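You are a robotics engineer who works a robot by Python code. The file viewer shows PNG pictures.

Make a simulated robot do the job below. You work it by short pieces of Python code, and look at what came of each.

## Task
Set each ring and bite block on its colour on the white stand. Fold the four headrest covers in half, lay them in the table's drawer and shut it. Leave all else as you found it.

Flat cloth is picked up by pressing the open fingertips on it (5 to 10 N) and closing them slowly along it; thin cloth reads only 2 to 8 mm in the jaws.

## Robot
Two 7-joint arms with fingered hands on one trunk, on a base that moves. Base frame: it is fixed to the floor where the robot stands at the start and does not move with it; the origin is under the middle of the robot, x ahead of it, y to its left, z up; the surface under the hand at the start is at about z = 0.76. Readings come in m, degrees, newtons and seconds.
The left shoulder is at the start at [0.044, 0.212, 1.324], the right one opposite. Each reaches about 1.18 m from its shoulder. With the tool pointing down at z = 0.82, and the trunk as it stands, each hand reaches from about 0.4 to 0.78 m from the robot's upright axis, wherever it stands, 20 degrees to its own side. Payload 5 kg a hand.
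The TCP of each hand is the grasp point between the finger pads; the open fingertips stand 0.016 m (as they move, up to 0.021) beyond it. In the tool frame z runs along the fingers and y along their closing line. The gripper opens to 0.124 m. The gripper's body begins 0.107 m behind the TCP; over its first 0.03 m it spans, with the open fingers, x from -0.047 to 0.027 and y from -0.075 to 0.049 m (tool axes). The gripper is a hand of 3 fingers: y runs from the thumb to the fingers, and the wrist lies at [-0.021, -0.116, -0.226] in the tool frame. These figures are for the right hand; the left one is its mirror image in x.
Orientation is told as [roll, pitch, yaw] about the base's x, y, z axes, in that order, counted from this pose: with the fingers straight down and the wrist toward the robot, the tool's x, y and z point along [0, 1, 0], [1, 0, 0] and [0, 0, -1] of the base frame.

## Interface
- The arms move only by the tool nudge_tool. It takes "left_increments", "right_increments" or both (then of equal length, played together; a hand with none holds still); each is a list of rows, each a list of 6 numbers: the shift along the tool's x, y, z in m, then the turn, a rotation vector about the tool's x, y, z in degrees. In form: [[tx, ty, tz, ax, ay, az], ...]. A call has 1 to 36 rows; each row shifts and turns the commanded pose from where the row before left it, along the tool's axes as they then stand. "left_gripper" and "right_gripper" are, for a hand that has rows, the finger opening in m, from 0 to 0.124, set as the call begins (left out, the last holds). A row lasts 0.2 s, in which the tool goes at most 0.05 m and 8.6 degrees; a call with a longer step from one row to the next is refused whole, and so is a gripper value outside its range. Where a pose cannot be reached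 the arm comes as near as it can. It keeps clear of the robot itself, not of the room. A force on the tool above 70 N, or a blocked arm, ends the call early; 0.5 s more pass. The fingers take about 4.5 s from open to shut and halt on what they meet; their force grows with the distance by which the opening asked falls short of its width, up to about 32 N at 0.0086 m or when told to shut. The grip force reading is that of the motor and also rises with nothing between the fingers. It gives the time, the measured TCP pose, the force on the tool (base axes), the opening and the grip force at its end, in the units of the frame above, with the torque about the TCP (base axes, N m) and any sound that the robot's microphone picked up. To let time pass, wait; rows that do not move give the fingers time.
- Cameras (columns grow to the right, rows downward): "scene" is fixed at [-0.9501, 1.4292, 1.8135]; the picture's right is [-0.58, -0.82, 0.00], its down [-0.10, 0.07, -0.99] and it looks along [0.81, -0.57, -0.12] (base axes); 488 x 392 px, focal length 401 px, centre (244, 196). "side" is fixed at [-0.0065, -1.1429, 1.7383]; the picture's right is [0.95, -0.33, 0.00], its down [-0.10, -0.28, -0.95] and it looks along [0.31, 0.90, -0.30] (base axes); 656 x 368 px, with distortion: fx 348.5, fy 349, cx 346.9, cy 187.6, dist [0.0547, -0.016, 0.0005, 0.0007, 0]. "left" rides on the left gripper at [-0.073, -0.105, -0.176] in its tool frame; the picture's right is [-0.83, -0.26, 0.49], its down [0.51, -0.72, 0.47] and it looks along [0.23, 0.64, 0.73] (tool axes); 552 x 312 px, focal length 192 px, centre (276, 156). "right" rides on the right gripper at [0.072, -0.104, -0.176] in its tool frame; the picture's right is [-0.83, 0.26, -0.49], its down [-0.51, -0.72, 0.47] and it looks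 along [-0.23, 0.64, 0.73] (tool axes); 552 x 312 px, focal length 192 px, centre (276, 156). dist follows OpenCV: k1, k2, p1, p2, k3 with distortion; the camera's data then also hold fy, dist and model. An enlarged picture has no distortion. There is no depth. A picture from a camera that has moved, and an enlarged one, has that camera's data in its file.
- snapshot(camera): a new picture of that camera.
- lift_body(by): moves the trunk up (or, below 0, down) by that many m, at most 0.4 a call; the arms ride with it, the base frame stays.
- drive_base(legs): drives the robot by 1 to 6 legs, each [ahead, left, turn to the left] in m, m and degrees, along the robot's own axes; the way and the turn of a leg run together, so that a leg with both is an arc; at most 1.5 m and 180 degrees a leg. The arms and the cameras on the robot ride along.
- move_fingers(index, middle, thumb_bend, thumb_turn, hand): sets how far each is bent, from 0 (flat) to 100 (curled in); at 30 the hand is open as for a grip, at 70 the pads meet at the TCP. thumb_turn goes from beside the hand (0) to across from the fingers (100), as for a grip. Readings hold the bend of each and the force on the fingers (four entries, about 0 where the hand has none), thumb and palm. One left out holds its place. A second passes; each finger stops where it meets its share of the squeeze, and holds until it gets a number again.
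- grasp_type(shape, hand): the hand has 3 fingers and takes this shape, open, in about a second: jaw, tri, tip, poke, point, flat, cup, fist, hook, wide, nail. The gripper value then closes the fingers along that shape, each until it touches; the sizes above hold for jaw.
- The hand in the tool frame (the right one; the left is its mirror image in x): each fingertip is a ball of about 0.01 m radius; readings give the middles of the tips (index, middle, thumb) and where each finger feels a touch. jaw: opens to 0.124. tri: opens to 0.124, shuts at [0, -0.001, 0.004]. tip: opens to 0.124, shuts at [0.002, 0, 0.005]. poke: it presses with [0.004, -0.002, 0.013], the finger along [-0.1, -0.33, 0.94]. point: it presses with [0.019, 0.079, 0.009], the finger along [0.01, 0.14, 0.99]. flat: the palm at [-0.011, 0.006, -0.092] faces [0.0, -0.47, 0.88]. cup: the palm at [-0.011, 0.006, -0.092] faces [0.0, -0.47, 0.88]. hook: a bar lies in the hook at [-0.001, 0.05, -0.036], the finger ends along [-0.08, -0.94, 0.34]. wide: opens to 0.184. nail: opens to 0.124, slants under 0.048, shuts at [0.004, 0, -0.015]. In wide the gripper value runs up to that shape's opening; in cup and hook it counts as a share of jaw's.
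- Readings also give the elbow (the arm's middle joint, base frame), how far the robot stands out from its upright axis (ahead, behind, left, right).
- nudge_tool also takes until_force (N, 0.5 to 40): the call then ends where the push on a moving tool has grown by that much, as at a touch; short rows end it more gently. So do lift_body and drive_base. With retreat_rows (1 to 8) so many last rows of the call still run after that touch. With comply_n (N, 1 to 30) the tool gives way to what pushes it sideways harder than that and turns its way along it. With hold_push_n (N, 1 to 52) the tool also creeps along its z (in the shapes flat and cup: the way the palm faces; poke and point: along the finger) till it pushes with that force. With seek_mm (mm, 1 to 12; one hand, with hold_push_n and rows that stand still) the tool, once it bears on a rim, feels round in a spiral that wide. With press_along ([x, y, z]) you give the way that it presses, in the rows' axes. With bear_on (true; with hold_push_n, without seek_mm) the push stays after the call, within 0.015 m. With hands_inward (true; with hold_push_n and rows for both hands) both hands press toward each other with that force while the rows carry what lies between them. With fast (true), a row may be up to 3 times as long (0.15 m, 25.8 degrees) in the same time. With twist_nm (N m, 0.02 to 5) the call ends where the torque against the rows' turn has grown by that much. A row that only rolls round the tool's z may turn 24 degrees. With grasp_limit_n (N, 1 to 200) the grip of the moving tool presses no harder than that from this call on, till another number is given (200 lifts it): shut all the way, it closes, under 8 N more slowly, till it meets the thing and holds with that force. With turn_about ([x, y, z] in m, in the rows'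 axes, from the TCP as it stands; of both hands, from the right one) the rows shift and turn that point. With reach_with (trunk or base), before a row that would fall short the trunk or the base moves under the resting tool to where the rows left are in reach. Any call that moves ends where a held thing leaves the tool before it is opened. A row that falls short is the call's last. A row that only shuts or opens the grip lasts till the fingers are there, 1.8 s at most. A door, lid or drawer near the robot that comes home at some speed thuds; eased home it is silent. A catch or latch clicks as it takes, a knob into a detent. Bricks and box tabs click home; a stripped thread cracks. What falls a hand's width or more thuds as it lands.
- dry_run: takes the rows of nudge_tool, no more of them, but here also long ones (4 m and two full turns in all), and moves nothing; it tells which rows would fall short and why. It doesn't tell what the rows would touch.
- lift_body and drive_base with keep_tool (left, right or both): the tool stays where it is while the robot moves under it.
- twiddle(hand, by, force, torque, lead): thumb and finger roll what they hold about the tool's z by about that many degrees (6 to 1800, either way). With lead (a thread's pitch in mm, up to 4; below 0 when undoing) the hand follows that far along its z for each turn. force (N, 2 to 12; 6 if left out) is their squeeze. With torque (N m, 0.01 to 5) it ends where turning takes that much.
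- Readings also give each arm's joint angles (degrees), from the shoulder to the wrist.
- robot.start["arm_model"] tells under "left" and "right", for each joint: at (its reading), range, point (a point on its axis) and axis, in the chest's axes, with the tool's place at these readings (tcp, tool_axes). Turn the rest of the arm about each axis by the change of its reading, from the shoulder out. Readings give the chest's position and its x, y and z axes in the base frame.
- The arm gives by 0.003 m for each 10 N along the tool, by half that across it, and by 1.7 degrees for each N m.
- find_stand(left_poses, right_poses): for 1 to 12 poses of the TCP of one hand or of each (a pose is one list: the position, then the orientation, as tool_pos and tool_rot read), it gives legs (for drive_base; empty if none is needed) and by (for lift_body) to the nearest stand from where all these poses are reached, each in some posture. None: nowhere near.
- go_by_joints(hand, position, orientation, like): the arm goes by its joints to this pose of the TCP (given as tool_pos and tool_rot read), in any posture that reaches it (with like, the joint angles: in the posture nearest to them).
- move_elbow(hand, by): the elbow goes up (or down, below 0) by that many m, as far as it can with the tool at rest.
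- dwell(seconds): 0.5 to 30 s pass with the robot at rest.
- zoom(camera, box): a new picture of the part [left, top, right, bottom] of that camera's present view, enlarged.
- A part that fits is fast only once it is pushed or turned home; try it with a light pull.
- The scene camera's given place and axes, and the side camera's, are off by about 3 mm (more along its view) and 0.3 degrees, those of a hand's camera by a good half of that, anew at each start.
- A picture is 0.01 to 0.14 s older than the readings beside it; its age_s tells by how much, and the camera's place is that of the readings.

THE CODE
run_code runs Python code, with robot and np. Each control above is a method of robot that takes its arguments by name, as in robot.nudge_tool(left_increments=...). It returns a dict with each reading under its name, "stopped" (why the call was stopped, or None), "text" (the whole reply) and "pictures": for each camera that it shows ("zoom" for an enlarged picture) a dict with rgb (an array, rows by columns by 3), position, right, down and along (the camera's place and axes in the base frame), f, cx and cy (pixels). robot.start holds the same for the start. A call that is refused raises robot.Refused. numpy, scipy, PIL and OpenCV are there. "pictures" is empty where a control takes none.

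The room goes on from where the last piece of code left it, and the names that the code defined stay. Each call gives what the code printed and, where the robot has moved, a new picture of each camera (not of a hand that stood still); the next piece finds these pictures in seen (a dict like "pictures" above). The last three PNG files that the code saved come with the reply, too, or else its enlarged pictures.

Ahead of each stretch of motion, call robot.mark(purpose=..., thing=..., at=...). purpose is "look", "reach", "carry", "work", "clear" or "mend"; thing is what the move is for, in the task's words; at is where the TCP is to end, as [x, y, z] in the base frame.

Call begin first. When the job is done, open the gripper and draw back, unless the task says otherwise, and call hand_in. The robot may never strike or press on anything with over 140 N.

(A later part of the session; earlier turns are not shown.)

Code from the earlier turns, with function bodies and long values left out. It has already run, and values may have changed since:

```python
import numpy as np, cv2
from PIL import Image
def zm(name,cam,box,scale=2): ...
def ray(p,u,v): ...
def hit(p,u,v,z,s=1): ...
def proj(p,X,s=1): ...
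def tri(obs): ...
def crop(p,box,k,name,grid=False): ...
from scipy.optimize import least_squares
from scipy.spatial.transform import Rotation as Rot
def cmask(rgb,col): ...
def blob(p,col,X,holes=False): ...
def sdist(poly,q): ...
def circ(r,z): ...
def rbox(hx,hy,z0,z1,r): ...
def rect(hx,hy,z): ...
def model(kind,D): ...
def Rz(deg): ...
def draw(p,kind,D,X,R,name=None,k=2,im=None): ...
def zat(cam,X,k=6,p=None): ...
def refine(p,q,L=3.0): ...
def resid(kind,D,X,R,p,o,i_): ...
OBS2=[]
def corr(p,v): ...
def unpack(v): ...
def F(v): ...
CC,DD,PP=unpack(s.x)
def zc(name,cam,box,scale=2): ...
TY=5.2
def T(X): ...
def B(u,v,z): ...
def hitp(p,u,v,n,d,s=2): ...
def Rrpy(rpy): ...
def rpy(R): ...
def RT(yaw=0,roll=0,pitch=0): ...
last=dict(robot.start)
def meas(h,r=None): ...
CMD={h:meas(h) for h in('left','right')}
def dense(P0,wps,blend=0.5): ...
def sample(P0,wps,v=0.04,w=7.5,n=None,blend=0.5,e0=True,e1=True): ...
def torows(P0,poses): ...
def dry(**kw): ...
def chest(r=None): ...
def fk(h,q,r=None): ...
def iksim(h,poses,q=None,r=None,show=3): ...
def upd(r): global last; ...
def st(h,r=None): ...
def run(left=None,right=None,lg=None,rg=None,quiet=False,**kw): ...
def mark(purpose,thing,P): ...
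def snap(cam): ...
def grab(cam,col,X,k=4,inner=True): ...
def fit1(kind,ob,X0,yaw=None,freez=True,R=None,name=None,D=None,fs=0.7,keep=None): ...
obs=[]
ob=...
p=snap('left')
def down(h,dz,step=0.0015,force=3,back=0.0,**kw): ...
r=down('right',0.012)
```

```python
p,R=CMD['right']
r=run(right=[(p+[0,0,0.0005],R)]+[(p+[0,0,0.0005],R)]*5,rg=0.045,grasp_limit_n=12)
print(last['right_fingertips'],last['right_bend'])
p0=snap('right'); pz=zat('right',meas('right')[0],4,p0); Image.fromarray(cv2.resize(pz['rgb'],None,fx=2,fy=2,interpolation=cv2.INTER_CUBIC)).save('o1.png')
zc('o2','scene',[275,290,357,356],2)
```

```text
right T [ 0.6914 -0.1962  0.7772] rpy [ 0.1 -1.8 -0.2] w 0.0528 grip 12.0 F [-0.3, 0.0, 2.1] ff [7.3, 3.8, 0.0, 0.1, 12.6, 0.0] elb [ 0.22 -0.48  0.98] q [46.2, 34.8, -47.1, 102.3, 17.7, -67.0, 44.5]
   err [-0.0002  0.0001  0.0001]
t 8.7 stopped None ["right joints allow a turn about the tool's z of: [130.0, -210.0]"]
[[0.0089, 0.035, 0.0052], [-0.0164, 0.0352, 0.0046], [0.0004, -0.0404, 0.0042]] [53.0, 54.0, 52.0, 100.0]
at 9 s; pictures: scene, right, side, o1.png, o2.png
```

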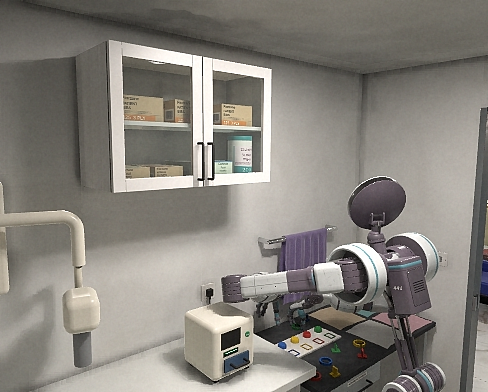

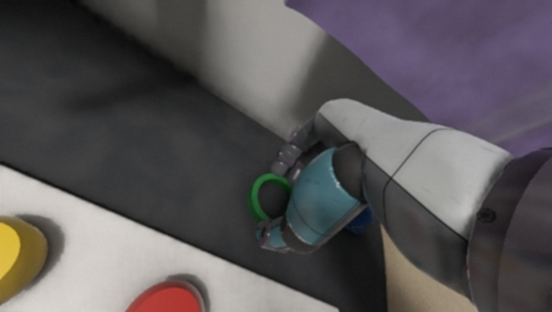

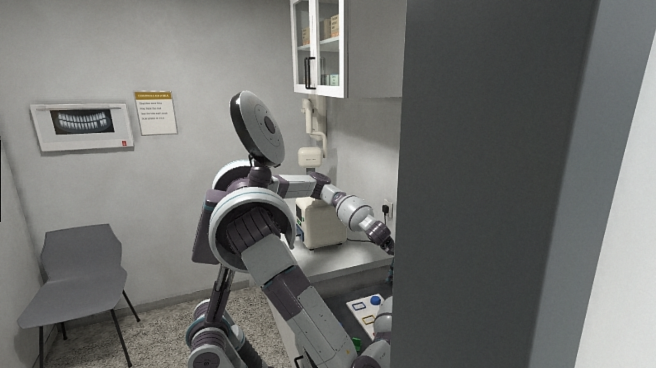

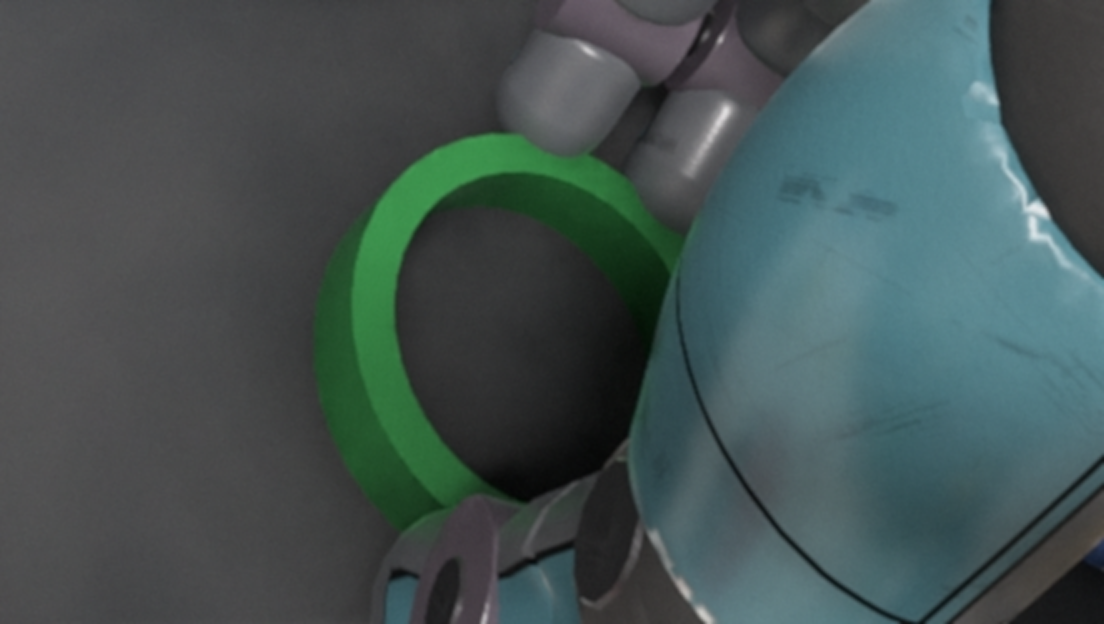

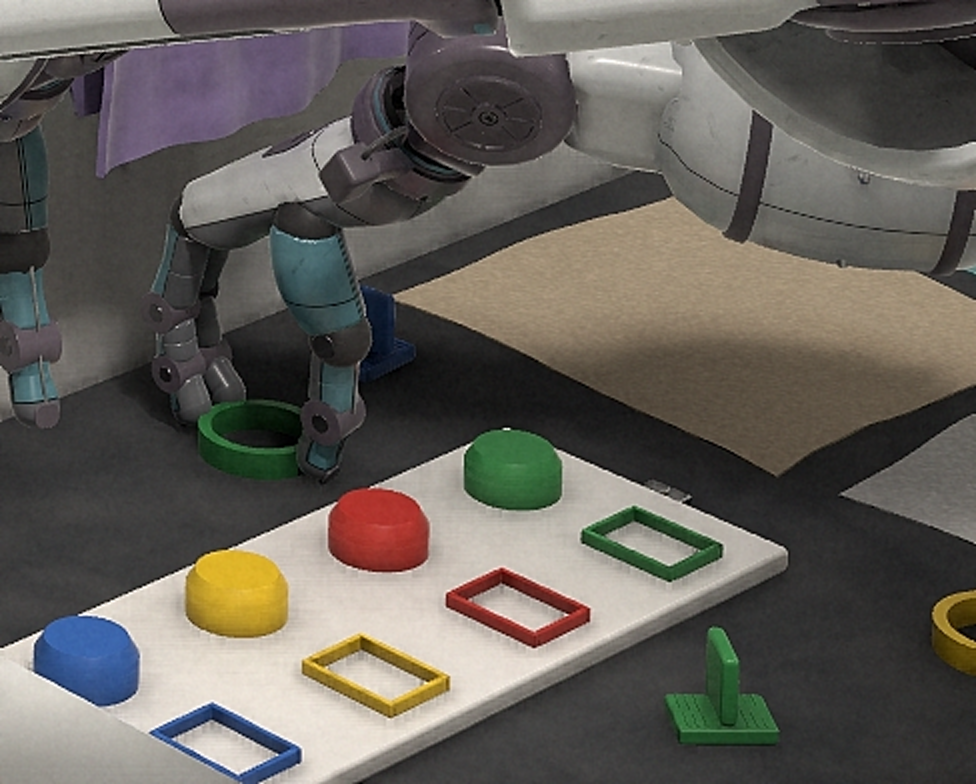

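```python
pegobs=[(n,ob,'r') for n,ob in obs if n!='gP']+[(n,(corr(p,CC[cam]),o,None),cam) for n,cam,p,o,i_ in OBS2 if n[1]=='P']
def F(v):
    out=[]
    for j,(n,ob,c_) in enumerate(pegobs):
        r=resid('peg',v[:4]/1000,PP[n][0]+np.r_[v[4+2*j:6+2*j]/1000,0],np.eye(3),*ob); out.append(r*np.sqrt(60/len(r)))
    return np.concatenate(out)
s=least_squares(F,np.r_[23.4,19,15,22,np.zeros(2*len(pegobs))],loss='soft_l1',f_scale=0.5)
print(s.x[:4],np.median(np.abs(s.fun)))
for j,(n,ob,c_) in enumerate(pegobs): print(n,c_,T(PP[n][0]+np.r_[s.x[4+2*j:6+2*j]/1000,0]))
def fitring_partial(cam,col,X0,k=4,name='o1',freez=True,freetilt=False):
    p0=snap(cam); p=zat(cam,X0+[0,0,.006],k,p0); o,i_=blob(p,col,X0+[0,0,.006]); pts=refine(p,o)
    if i_ is not None: pts=np.vstack([pts,refine(p,i_)])
    parts,hole=model('ring',DD['ring'])
    def un(v): return np.array([v[0],v[1],v[2] if freez else X0[2]*1000])/1000, Rot.from_rotvec(np.radians([v[3],v[4],0]) if freetilt else [0,0,0]).as_matrix()
    def F(v):
        X,R=un(v); a_=sdist(proj(p,parts[0]@R.T+X),pts); b_=np.max([sdist(proj(p,P@R.T+X),pts) for P in hole],0)
        return np.r_[np.maximum(a_,-b_),1e-3*(v-v0)]
    v0=np.r_[X0*1000,0,0]; v=v0
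    for fs in(4,1.5,0.6): s=least_squares(F,v,loss='cauchy',f_scale=fs); v=s.x
    X,R=un(v); draw(p,'ring',DD['ring'],X,R,name,2)
    print('ring T',T(X),'tilt',v[3:].round(1),'inl',round(float(np.mean(np.abs(s.fun)<1)),2)); return X
X=fitring_partial('right','green',B(.690,-.2,.7610))
p,R=meas('right'); print('in tool',R.T@(X-p))
X=fitring_partial('right','green',B(.690,-.2,.7603),freez=False); print('in tool',R.T@(X-p))
```

```text
[22.6112 19.5924 10.6661 20.8067] 0.24769113784591312
rP r [ 0.5674 -0.1451  0.7737]
yP r [ 0.5676 -0.0479  0.7737]
gP scene [ 0.5652 -0.2403  0.7737]
rP scene [ 0.5652 -0.142   0.7737]
rP left [ 0.5654 -0.1423  0.7737]
yP scene [ 0.5656 -0.0441  0.7737]
yP left [ 0.5654 -0.0439  0.7737]
bP side [0.5653 0.0543 0.7737]
ring T [ 0.6907 -0.1995  0.7604] tilt [0. 0.] inl 0.74
in tool [-0.0033 -0.0012  0.0168]
ring T [ 0.6907 -0.1995  0.7603] tilt [0. 0.] inl 0.72
in tool [-0.0033 -0.0011  0.0169]
at 9 s; pictures: o1.png
```

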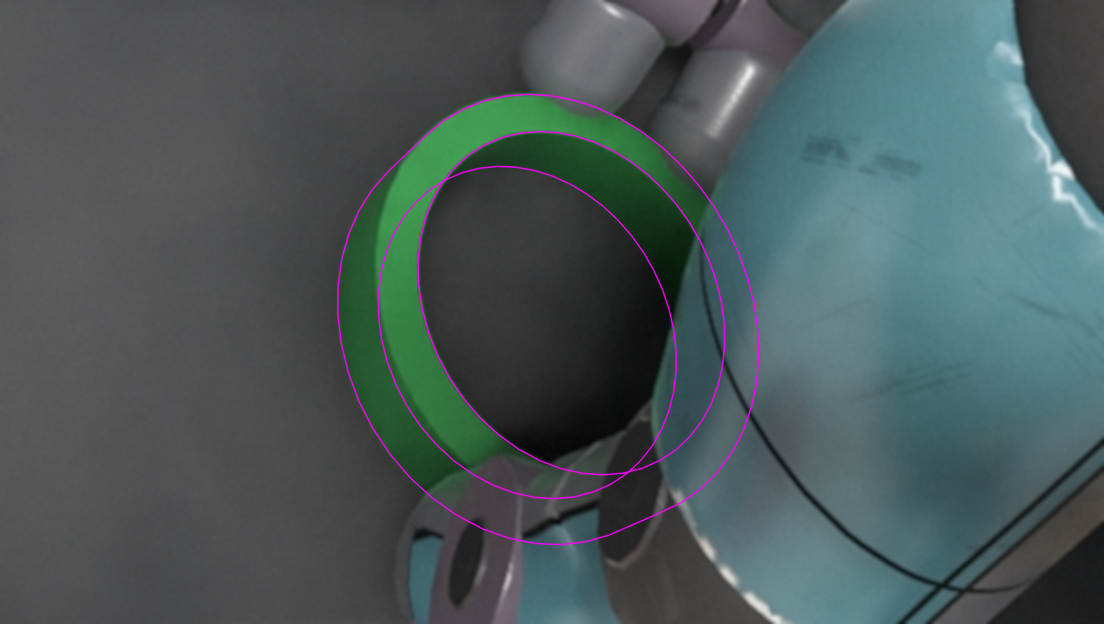

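```python
DD['peg']=s.x[:4]/1000 if False else np.array([.0226,.0196,.0107,.0208])
inh=np.array([-.0033,-.0012,.0168]); Rg=RT(0,0,-2)
tgt=B(.568,-.243,.8005)-Rg@inh
mark('carry','green ring',tgt-[0,0,.028])
r=run(right=sample(CMD['right'],[(B(.684,-.197,.797),RT(0,0,-4)),(B(.63,-.21,.826),RT(0,0,-5)),(tgt,Rg)],v=0.028))
p,R=meas('right')
p0=snap('right'); pz=zat('right',p+R@inh,3,p0)
im=draw(pz,'ring',DD['ring'],p+R@inh,np.eye(3)); draw(pz,'peg',DD['peg'],B(.568,-.243,.7723),np.eye(3),'o1',im=im)
ob=grab('right','red',PP['rP'][0]+[0,0,.012],3,False); fit1('peg',ob,B(.568,-.145,.7723),freez=False)
ob=grab('right','green',PP['gF'][0],3) if False else None
zc('o2','scene',[285,295,367,361],2)
```

```text
right T [ 0.5692 -0.2404  0.8173] rpy [-0.1 -2.3  0.2] w 0.0528 grip 12.0 F [-0.2, 0.1, 0.2] ff [7.1, 4.0, 0.1, 0.1, 11.5, 0.1] elb [ 0.12 -0.56  1.01] q [35.9, 48.1, -43.1, 122.0, 17.8, -70.0, 49.9]
   err [ 0.0005 -0.0007 -0.    ]
t 10.8 stopped None ["right joints allow a turn about the tool's z of: [120.0, -240.0]"]
peg T [ 0.5678 -0.1452  0.7723] yawT  med 0.38 inl 0.92
at 11 s; pictures: scene, right, side, o1.png, o2.png
```

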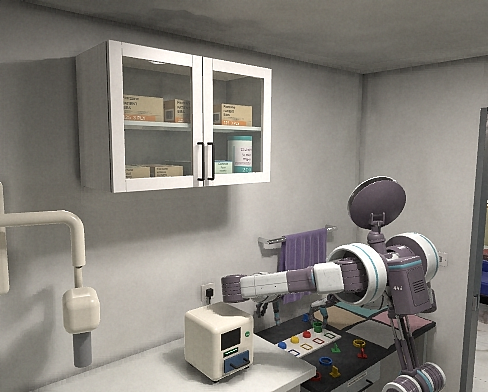

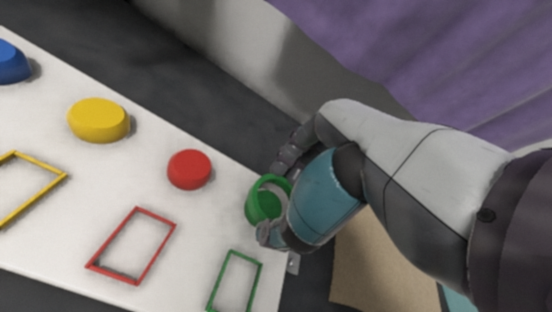

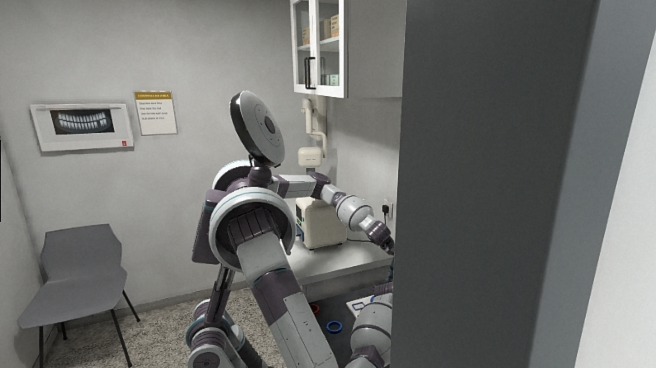

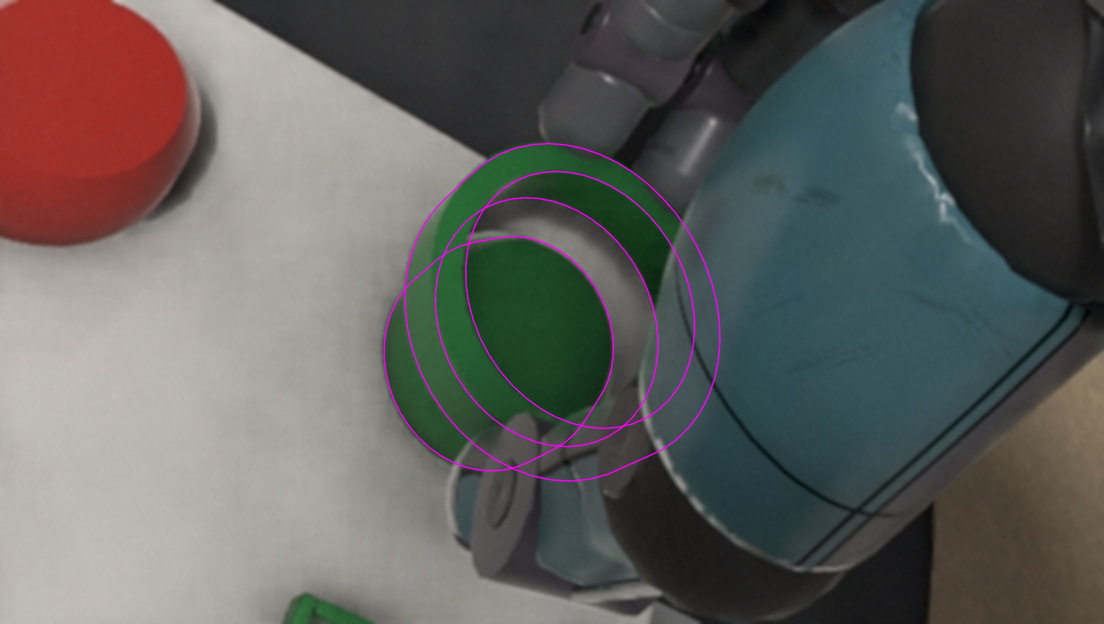

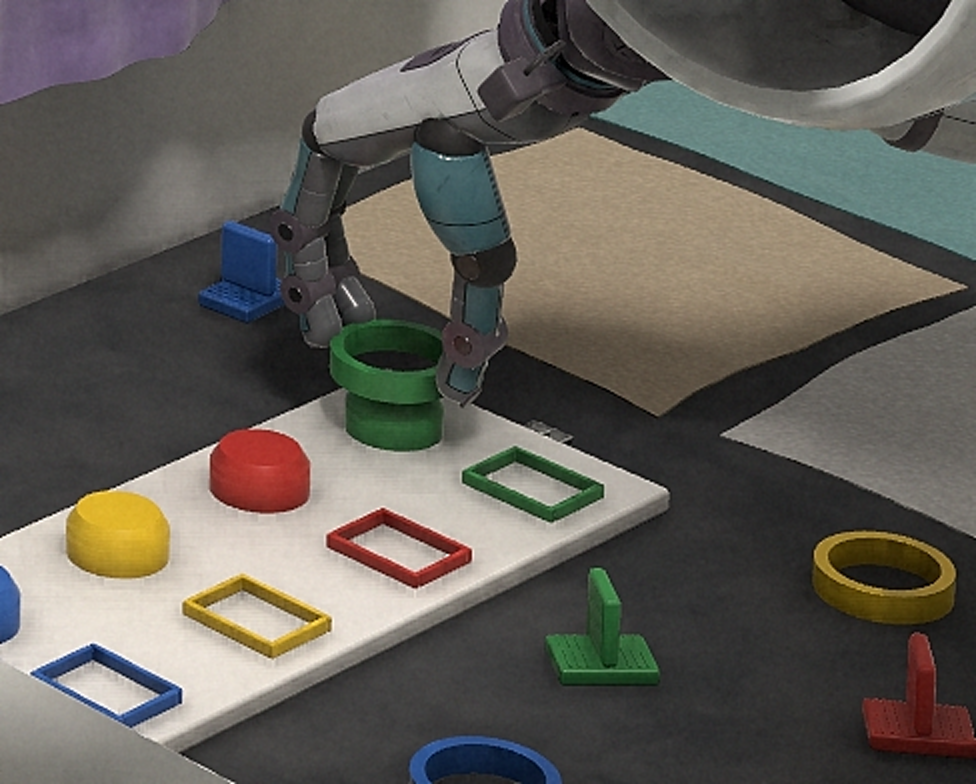

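```python
def lower(h,P,R,zend,force=4,slow=0.006,fast=0.004,over=0.004,**kw):
    p,Rc=CMD[h]; zs=[]; z=p[2]
    while z>zend-over:
        z-= min(fast,max(0.0012,z-(zend+slow))) if z>zend+slow else 0.0012; zs.append(z)
    ps=[]
    for k,z in enumerate(zs):
        t=min(1,(k+1)/2); q=p+(np.array(P)-p)*t; q[2]=z
        ps.append((q,Rc@Rot.from_rotvec(t*Rot.from_matrix(Rc.T@R).as_rotvec()).as_matrix()))
    return run(**{h:ps},until_force=force,**kw)
r=lower('right',tgt,Rg,0.789,slow=0.003)
p,R=meas('right')
p0=snap('right'); pz=zat('right',p+R@inh,3,p0)
im=draw(pz,'ring',DD['ring'],B(.568,-.243,.7723),np.eye(3)); draw(pz,'peg',DD['peg'],B(.568,-.243,.7723),np.eye(3),'o1',im=im)
```

```text
right T [ 0.5696 -0.2406  0.7895] rpy [-0.1 -2.1  0.2] w 0.0524 grip 11.9 F [0.1, 0.5, 0.5] ff [7.5, 4.1, 0.0, 0.1, 12.1, 0.0] elb [ 0.12 -0.56  1.  ] q [34.4, 47.1, -43.6, 119.4, 15.9, -67.4, 49.8]
   err [ 0.001  -0.0009  0.0047]
t 13.7 stopped stopped in row 12 (right hand): the force on the tool changed by as much as was asked; the commanded pose now lies on the row's line, as far along as the tool got ["right joints allow a turn about the tool's z of: [120.0, -240.0]", "stopped in row 12 (right hand): the force on the tool changed by as much as was asked; the commanded pose now lies on the row's line, as far along as the tool got"]
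at 14 s; pictures: scene, right, side, o1.png
```

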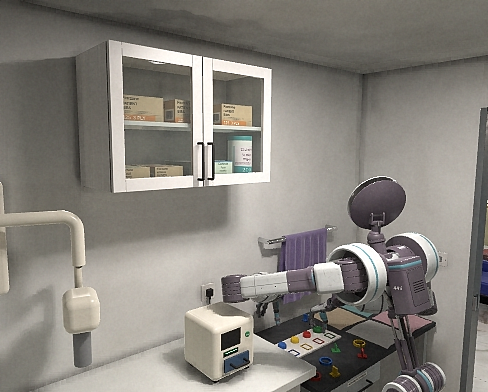

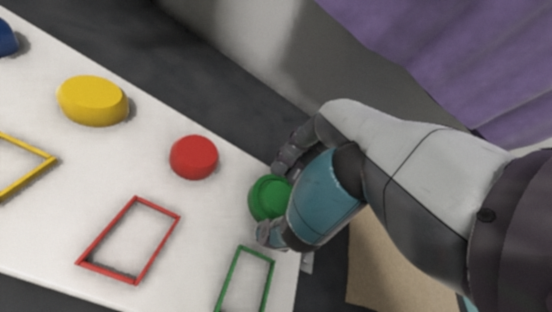

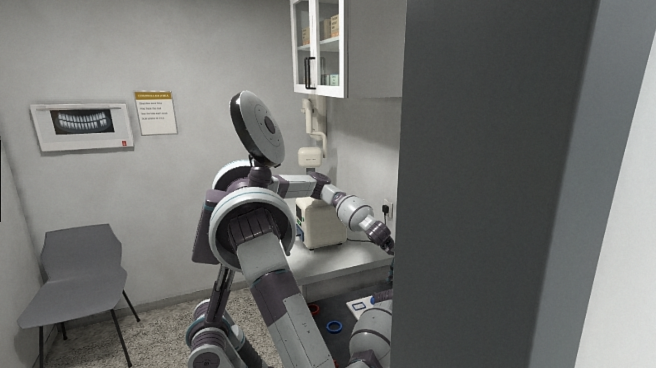

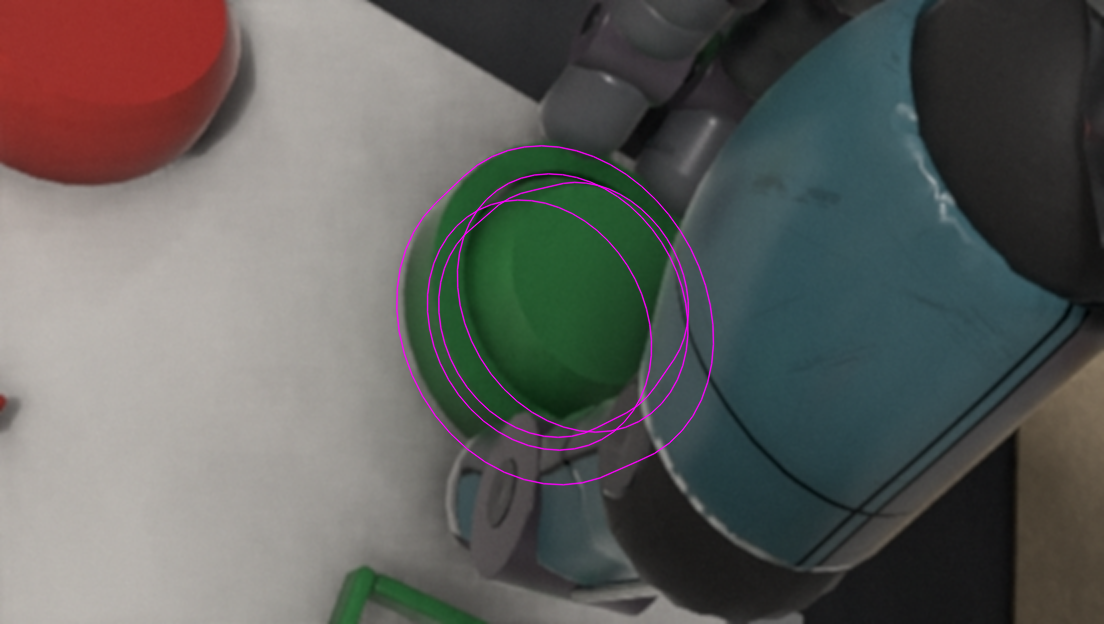

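```python
p,R=CMD['right']
pre=(B(.3365,-.3035,.812),Rg)
ps=sample(CMD['right'],[(p+[0,0,.055],R),(B(.36,-.30,.85),Rg),pre])
print(dry(right=ps+[(B(.3365,-.3035,.777),Rg)])['text'])
iksim('right',ps)
```

```text
right hand would fall short: row 8 (row 8: joint 4 at its end (1 is at the shoulder); short by 0.01 m and 0.0 degrees; another posture of the arm reaches the last pose; with reach_with the robot looks for a place from which the rows are in reach)
right fingertips at the last pose, as now bent (base frame): [[0.396, -0.259, 0.773], [0.399, -0.284, 0.773], [0.323, -0.275, 0.771]]
0 tcp [ 0.57 -0.24  0.8 ] elb [ 0.12 -0.56  1.01] wr [ 0.45 -0.26  1.03] [ 35.  47. -43. 121.  17. -69.  50.] 0.0
3 tcp [ 0.5  -0.26  0.85] elb [ 0.07 -0.61  1.05] wr [ 0.38 -0.28  1.07] [ 29.  56. -40. 132.  18. -71.  54.] 0.0
6 tcp [ 0.39 -0.29  0.85] elb [ 0.   -0.66  1.14] wr [ 0.27 -0.31  1.07] [ 14.  70. -36. 143.  11. -64.  66.] 0.0
9 tcp [ 0.34 -0.3   0.81] elb [-0.03 -0.67  1.18] wr [ 0.21 -0.32  1.03] [  3.  75. -37. 143.  -1. -58.  74.] 0.0
at 14 s; pictures: scene, side
```

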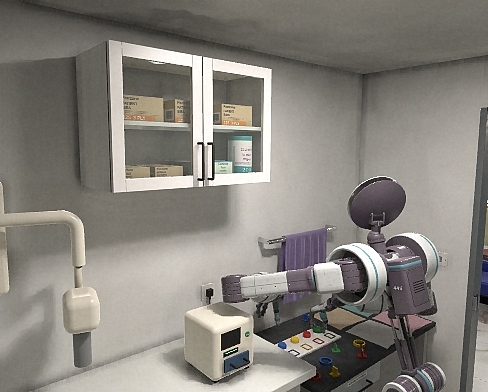

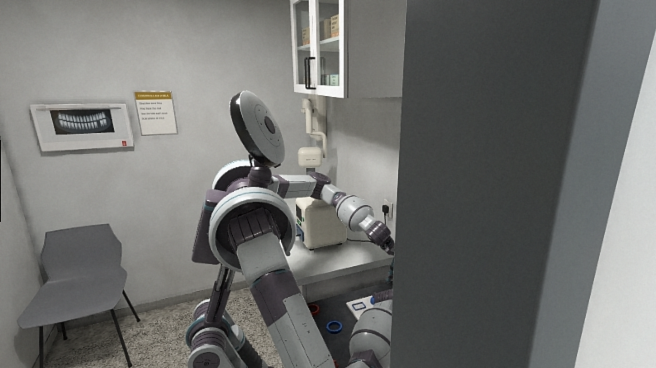

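```python
p,R=CMD['right']
psr=sample(CMD['right'],[(p+[0,0,.06],R),(B(.515,-.47,.86),Rg)])
RB=RT(-85.8,36,0)
psl=sample(CMD['left'],[(B(.58,-.03,.895),RT(-30,10,0)),(B(.575,-.27,.875),RT(-80,34,0)),(B(.665,-.317,.835),RB)],v=0.036,w=7)
print(len(psr),len(psl))
mark('clear','green ring',B(.515,-.47,.86))
r=run(right=[(p,R)],rg=0.072,quiet=True)
r=run(right=psr,rg=0.09)
mark('reach','blue bite block',B(.722,-.317,.79))
print(dry(left=psl)['text'])
r=run(left=psl,lg=0.04)
print(last['left_fingertips'])
```

```text
9 17
t 15.0 stopped None ["right joints allow a turn about the tool's z of: [120.0, -240.0]"]
right T [ 0.5143 -0.4699  0.8592] rpy [-0.  -2.2  0.2] w 0.0901 grip 0.1 F [0.1, 0.4, 0.1] ff [0.0, 0.0, 0.0, 0.0, 0.0, 0.0] elb [ 0.02 -0.68  1.23] q [21.0, 80.0, -30.1, 120.5, 36.9, -41.9, 48.7]
   err [-0.0007  0.0001 -0.0008]
t 17.3 stopped None ["right joints allow a turn about the tool's z of: [130.0, -210.0]"]
every row is in reach
left fingertips at the last pose, as now bent (base frame): [[0.697, -0.326, 0.827], [0.718, -0.323, 0.841], [0.68, -0.184, 0.834]]
left T [ 0.6644 -0.3168  0.8351] rpy [ 35.9   0.  -85.7] w 0.0395 grip 0.0 F [0.4, 0.9, -1.6] ff [0.0, 0.0, 0.0, 0.1, 0.0, 0.0] elb [0.53 0.18 1.24] q [99.8, 5.8, -117.0, 90.6, 21.4, -40.1, 35.8]
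   err [-0.0006  0.0002  0.0001]
t 21.1 stopped None ["left joints allow a turn about the tool's z of: [30.0, -130.0]"]
[[-0.0082, 0.0285, 0.0054], [0.0153, 0.0284, 0.0049], [0.0003, -0.0308, 0.0042]]
at 21 s; pictures: scene, right, left, side
```

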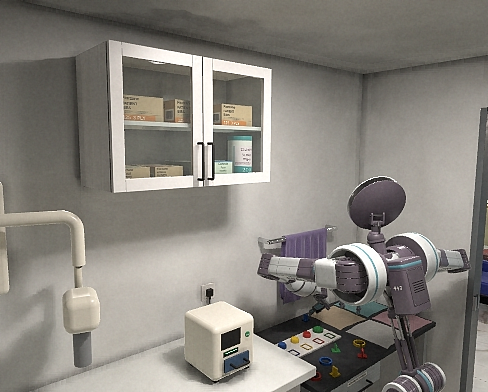

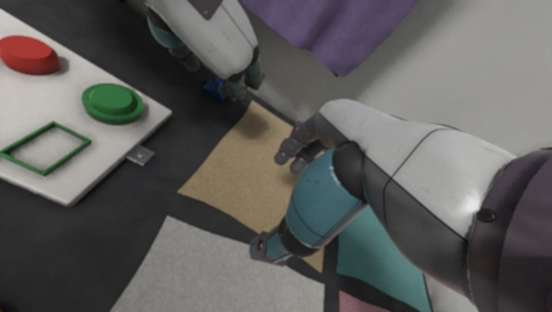

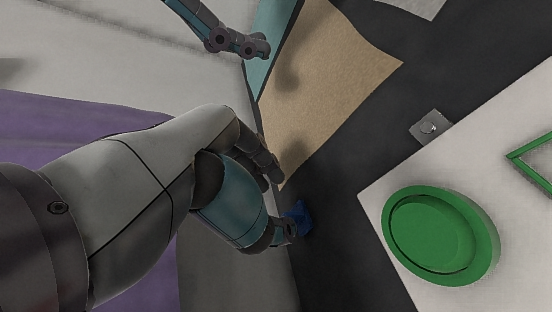

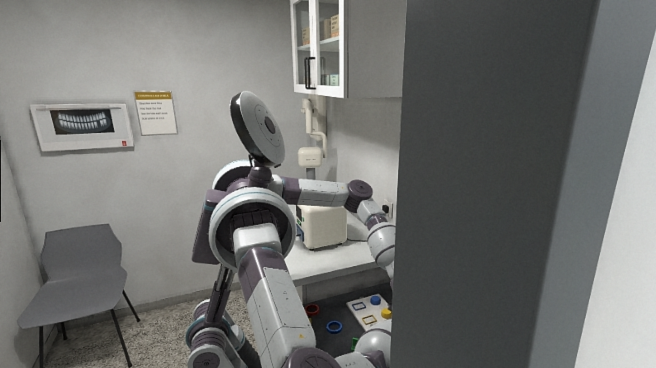

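```python
def fitblock(cam,col,X0,yaw,k=5,name='o1',freez=True,freetilt=False,Rfix=None):
    p0=snap(cam); p=zat(cam,X0+[0,0,.018],k,p0); o,i_=blob(p,col,X0+[0,0,.018]); pts=refine(p,o)
    parts,_=model('block',DD['block'])
    def un(v): return np.array([v[0],v[1],v[2] if freez else X0[2]*1000])/1000, Rot.from_rotvec(np.radians([v[4],v[5],0]) if freetilt else [0,0,0]).as_matrix()@Rz(v[3])
    def F(v):
        X,R=un(v); return np.r_[np.min([sdist(proj(p,P@R.T+X),pts) for P in parts],0),1e-2*(v-v0)]
    v0=np.r_[X0*1000,yaw,0,0]; best=None
    for dx,dy in((0,0),(3,3),(-3,3),(3,-3),(-3,-3)):
        v=v0+np.r_[dx,dy,0,0,0,0]
        for fs in(3,1.2,0.6): s=least_squares(F,v,loss='cauchy',f_scale=fs); v=s.x
        if best is None or s.cost<best.cost: best=s
    s=best; v=s.x
    X,R=un(v); draw(p,'block',DD['block'],X,R,name,2)
    print('block T',T(X),'yawT',round(v[3]-TY,1),'tilt',v[4:].round(1),'inl',round(float(np.mean(np.abs(s.fun)<1)),2)); return X,R
Xb,Rb=fitblock('left','blue',B(.722,-.317,.759),99.4)
X=fitring_partial('left','green',B(.565,-.24,.771),k=2,name='o2')
zc('o3','scene',[285,280,367,346],2)
```

```text
block T [ 0.7264 -0.3135  0.7599] yawT 93.9 tilt [0. 0.] inl 0.76
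ring T [ 0.5614 -0.2367  0.785 ] tilt [0. 0.] inl 0.31
at 21 s; pictures: o1.png, o2.png, o3.png
```

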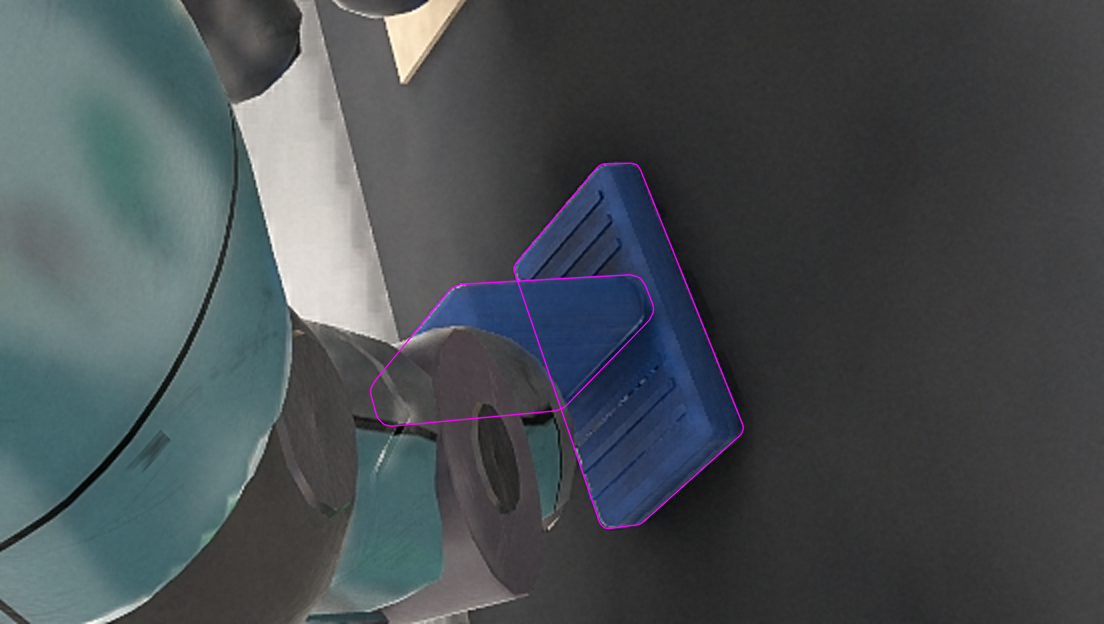

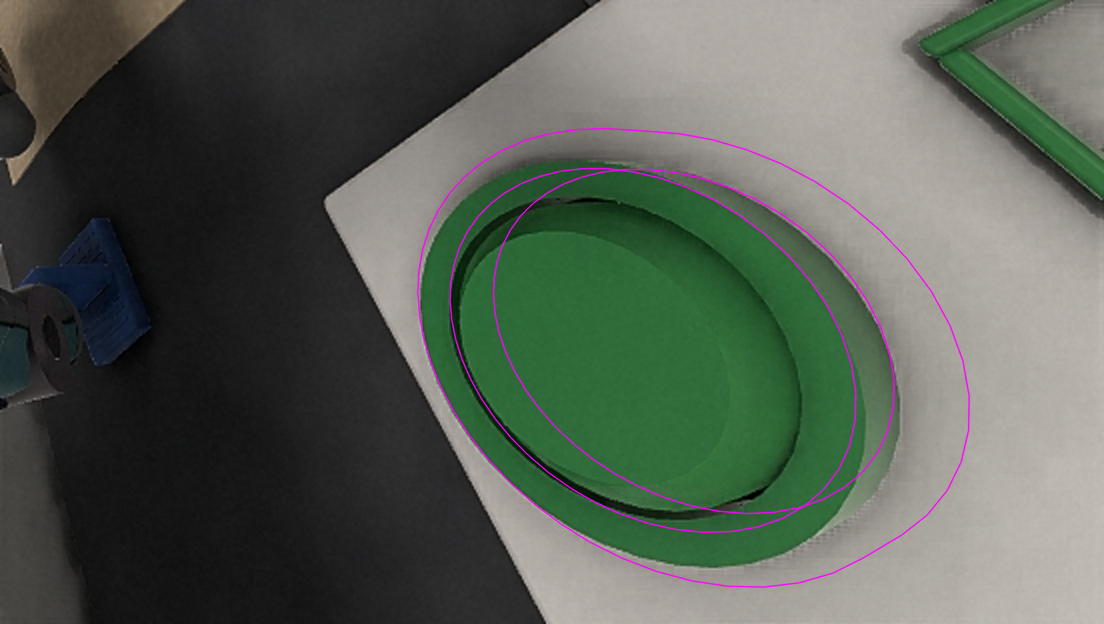

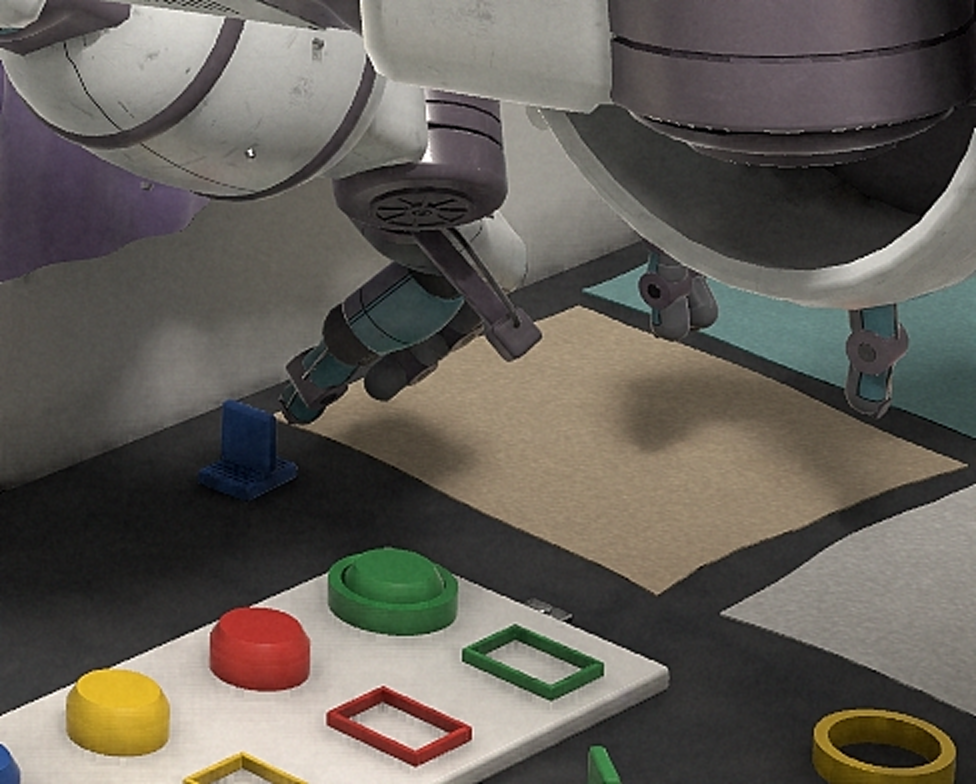

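```python
RB=RT(93.9-180,36,0)
G=Xb+[0,0,.028]-RB@np.array([.0035,0,.005])
print(T(G))
mark('reach','blue bite block',G)
r=run(left=sample(CMD['left'],[(G-RB[:,2]*0.02,RB),(G,RB)],v=0.02))
```

```text
[ 0.7206 -0.3139  0.7899]
left T [ 0.7204 -0.3145  0.7907] rpy [ 35.9   0.  -86.2] w 0.0395 grip 0.3 F [0.9, 0.9, -1.6] ff [0.0, 0.0, 0.0, 0.0, 0.0, 0.1] elb [0.53 0.17 1.22] q [96.9, 4.0, -118.7, 79.0, 21.8, -31.0, 33.2]
   err [-0.0003 -0.0005  0.0008]
t 22.8 stopped None ["left joints allow a turn about the tool's z of: [20.0, -140.0]"]
at 23 s; pictures: scene, left, side
```

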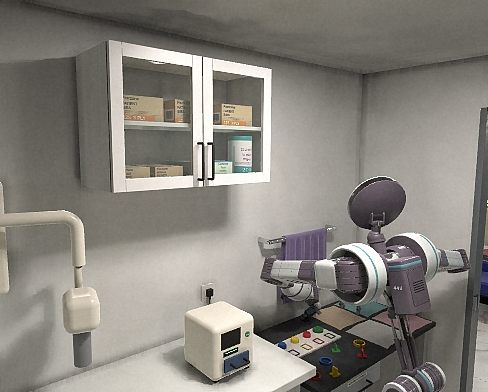

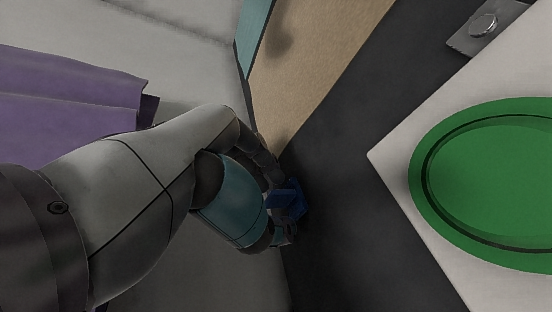

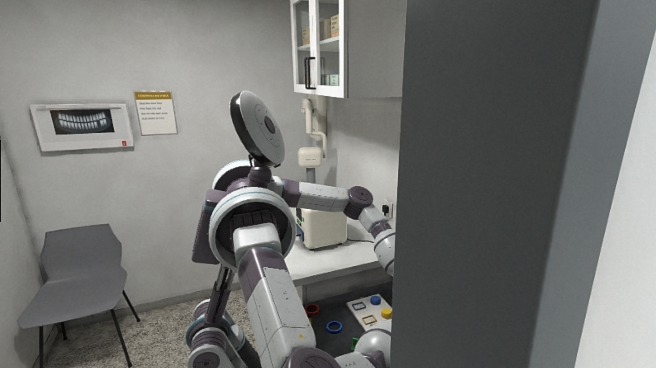

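```python
X2,R2=fitblock('left','blue',Xb,99.1,k=4)
p,R=meas('left'); print(R.T@(X2+[0,0,.028]-p))
zc('o3','scene',[285,280,367,346],2)
pz=zat('right',Xb+[0,0,.04],3,snap('right')); Image.fromarray(cv2.resize(pz['rgb'],None,fx=2,fy=2,interpolation=cv2.INTER_CUBIC)).save('o2.png')
```

```text
block T [ 0.7271 -0.3131  0.7582] yawT 93.7 tilt [0. 0.] inl 0.7
[ 0.0029 -0.0009  0.0076]
at 23 s; pictures: o1.png, o3.png, o2.png
```

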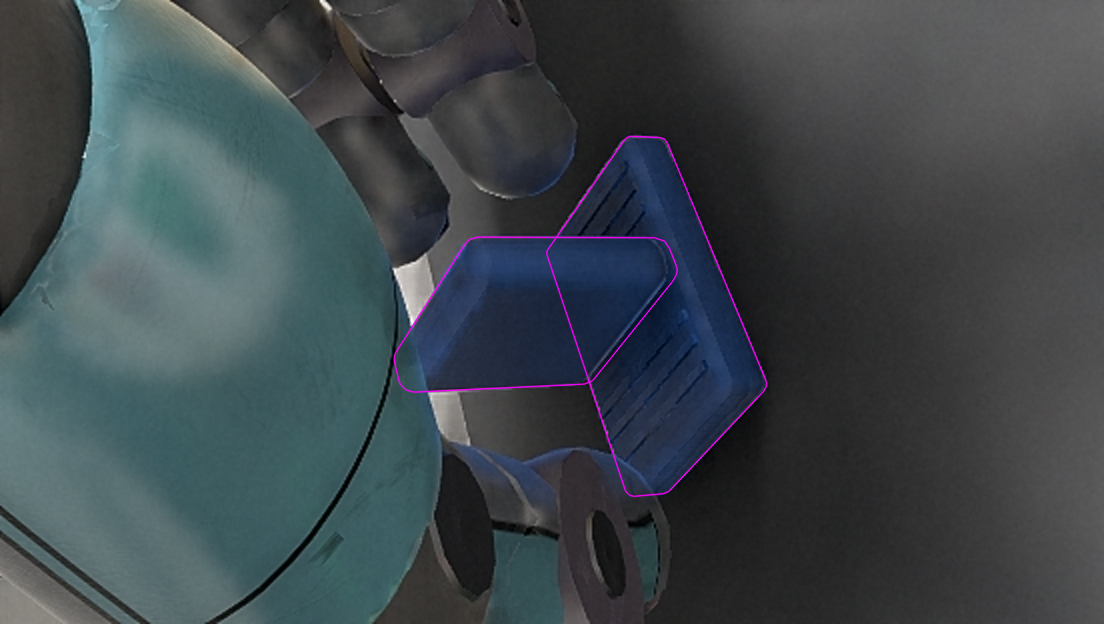

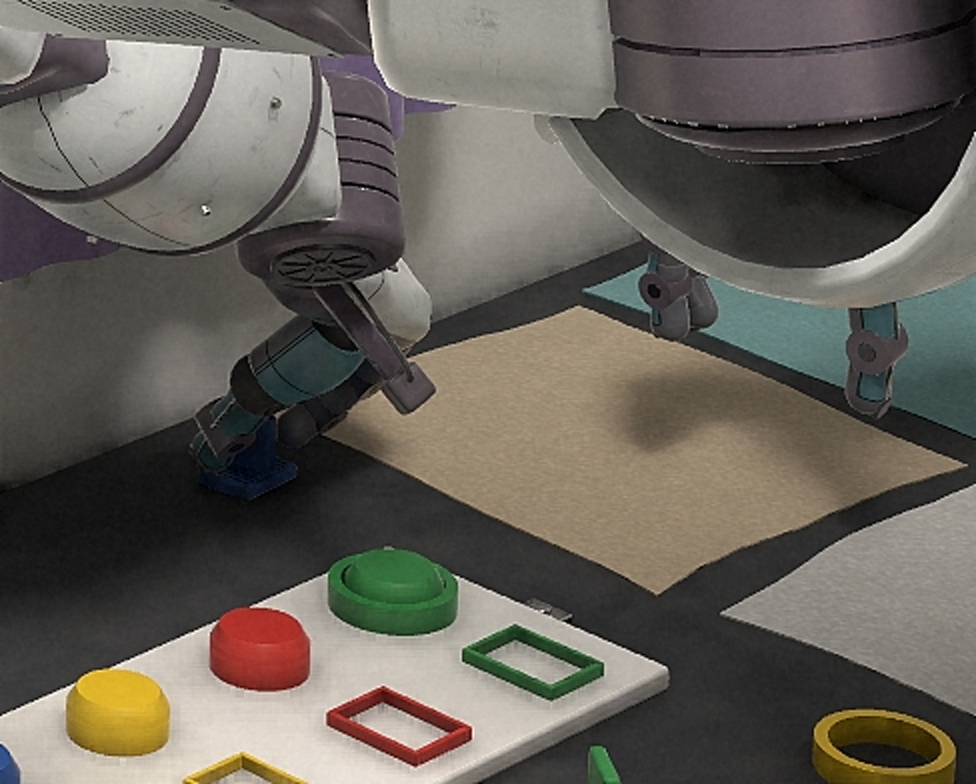

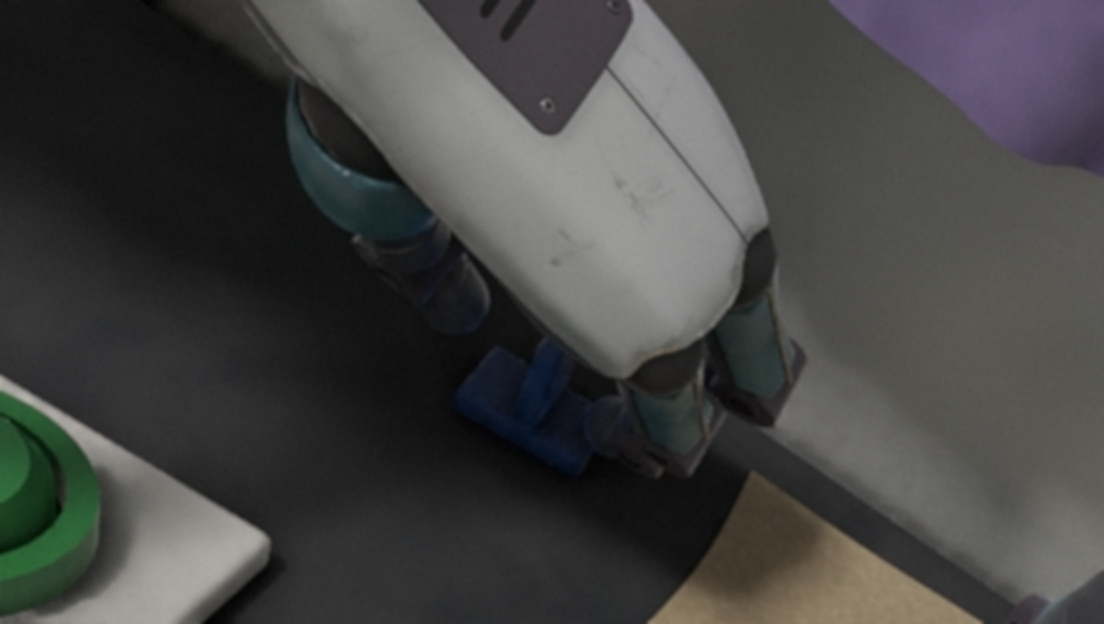

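```python
p,R=CMD['left']; q=p+R[:,2]*0.0018
r=run(left=[(q,R)]*8,lg=0.0,grasp_limit_n=12)
print(last['left_fingertips'])
X2,R2=fitblock('left','blue',X2,99.1,k=4,freetilt=True)
p,R=meas('left'); inh=R.T@(X2-p); Rinh=R.T@R2; print(inh)
```

```text
left T [ 0.7212 -0.3138  0.7889] rpy [ 35.9   0.  -86.2] w 0.0046 grip 13.0 F [0.4, 1.0, -0.8] ff [7.9, 3.2, 0.0, 0.1, 11.0, 0.0] elb [0.53 0.17 1.21] q [96.7, 4.0, -118.6, 78.8, 21.6, -30.8, 33.2]
   err [-0.0005  0.0001  0.0005]
t 24.6 stopped None ["left joints allow a turn about the tool's z of: [20.0, -140.0]"]
[[-0.0085, 0.008, 0.0048], [0.0152, 0.0112, 0.0036], [0.0007, -0.0149, 0.003]]
block T [ 0.7269 -0.3056  0.759 ] yawT 88.5 tilt [1.7 0.7] inl 0.61
[-0.0125 -0.0078  0.0279]
at 25 s; pictures: scene, left, side, o1.png
```

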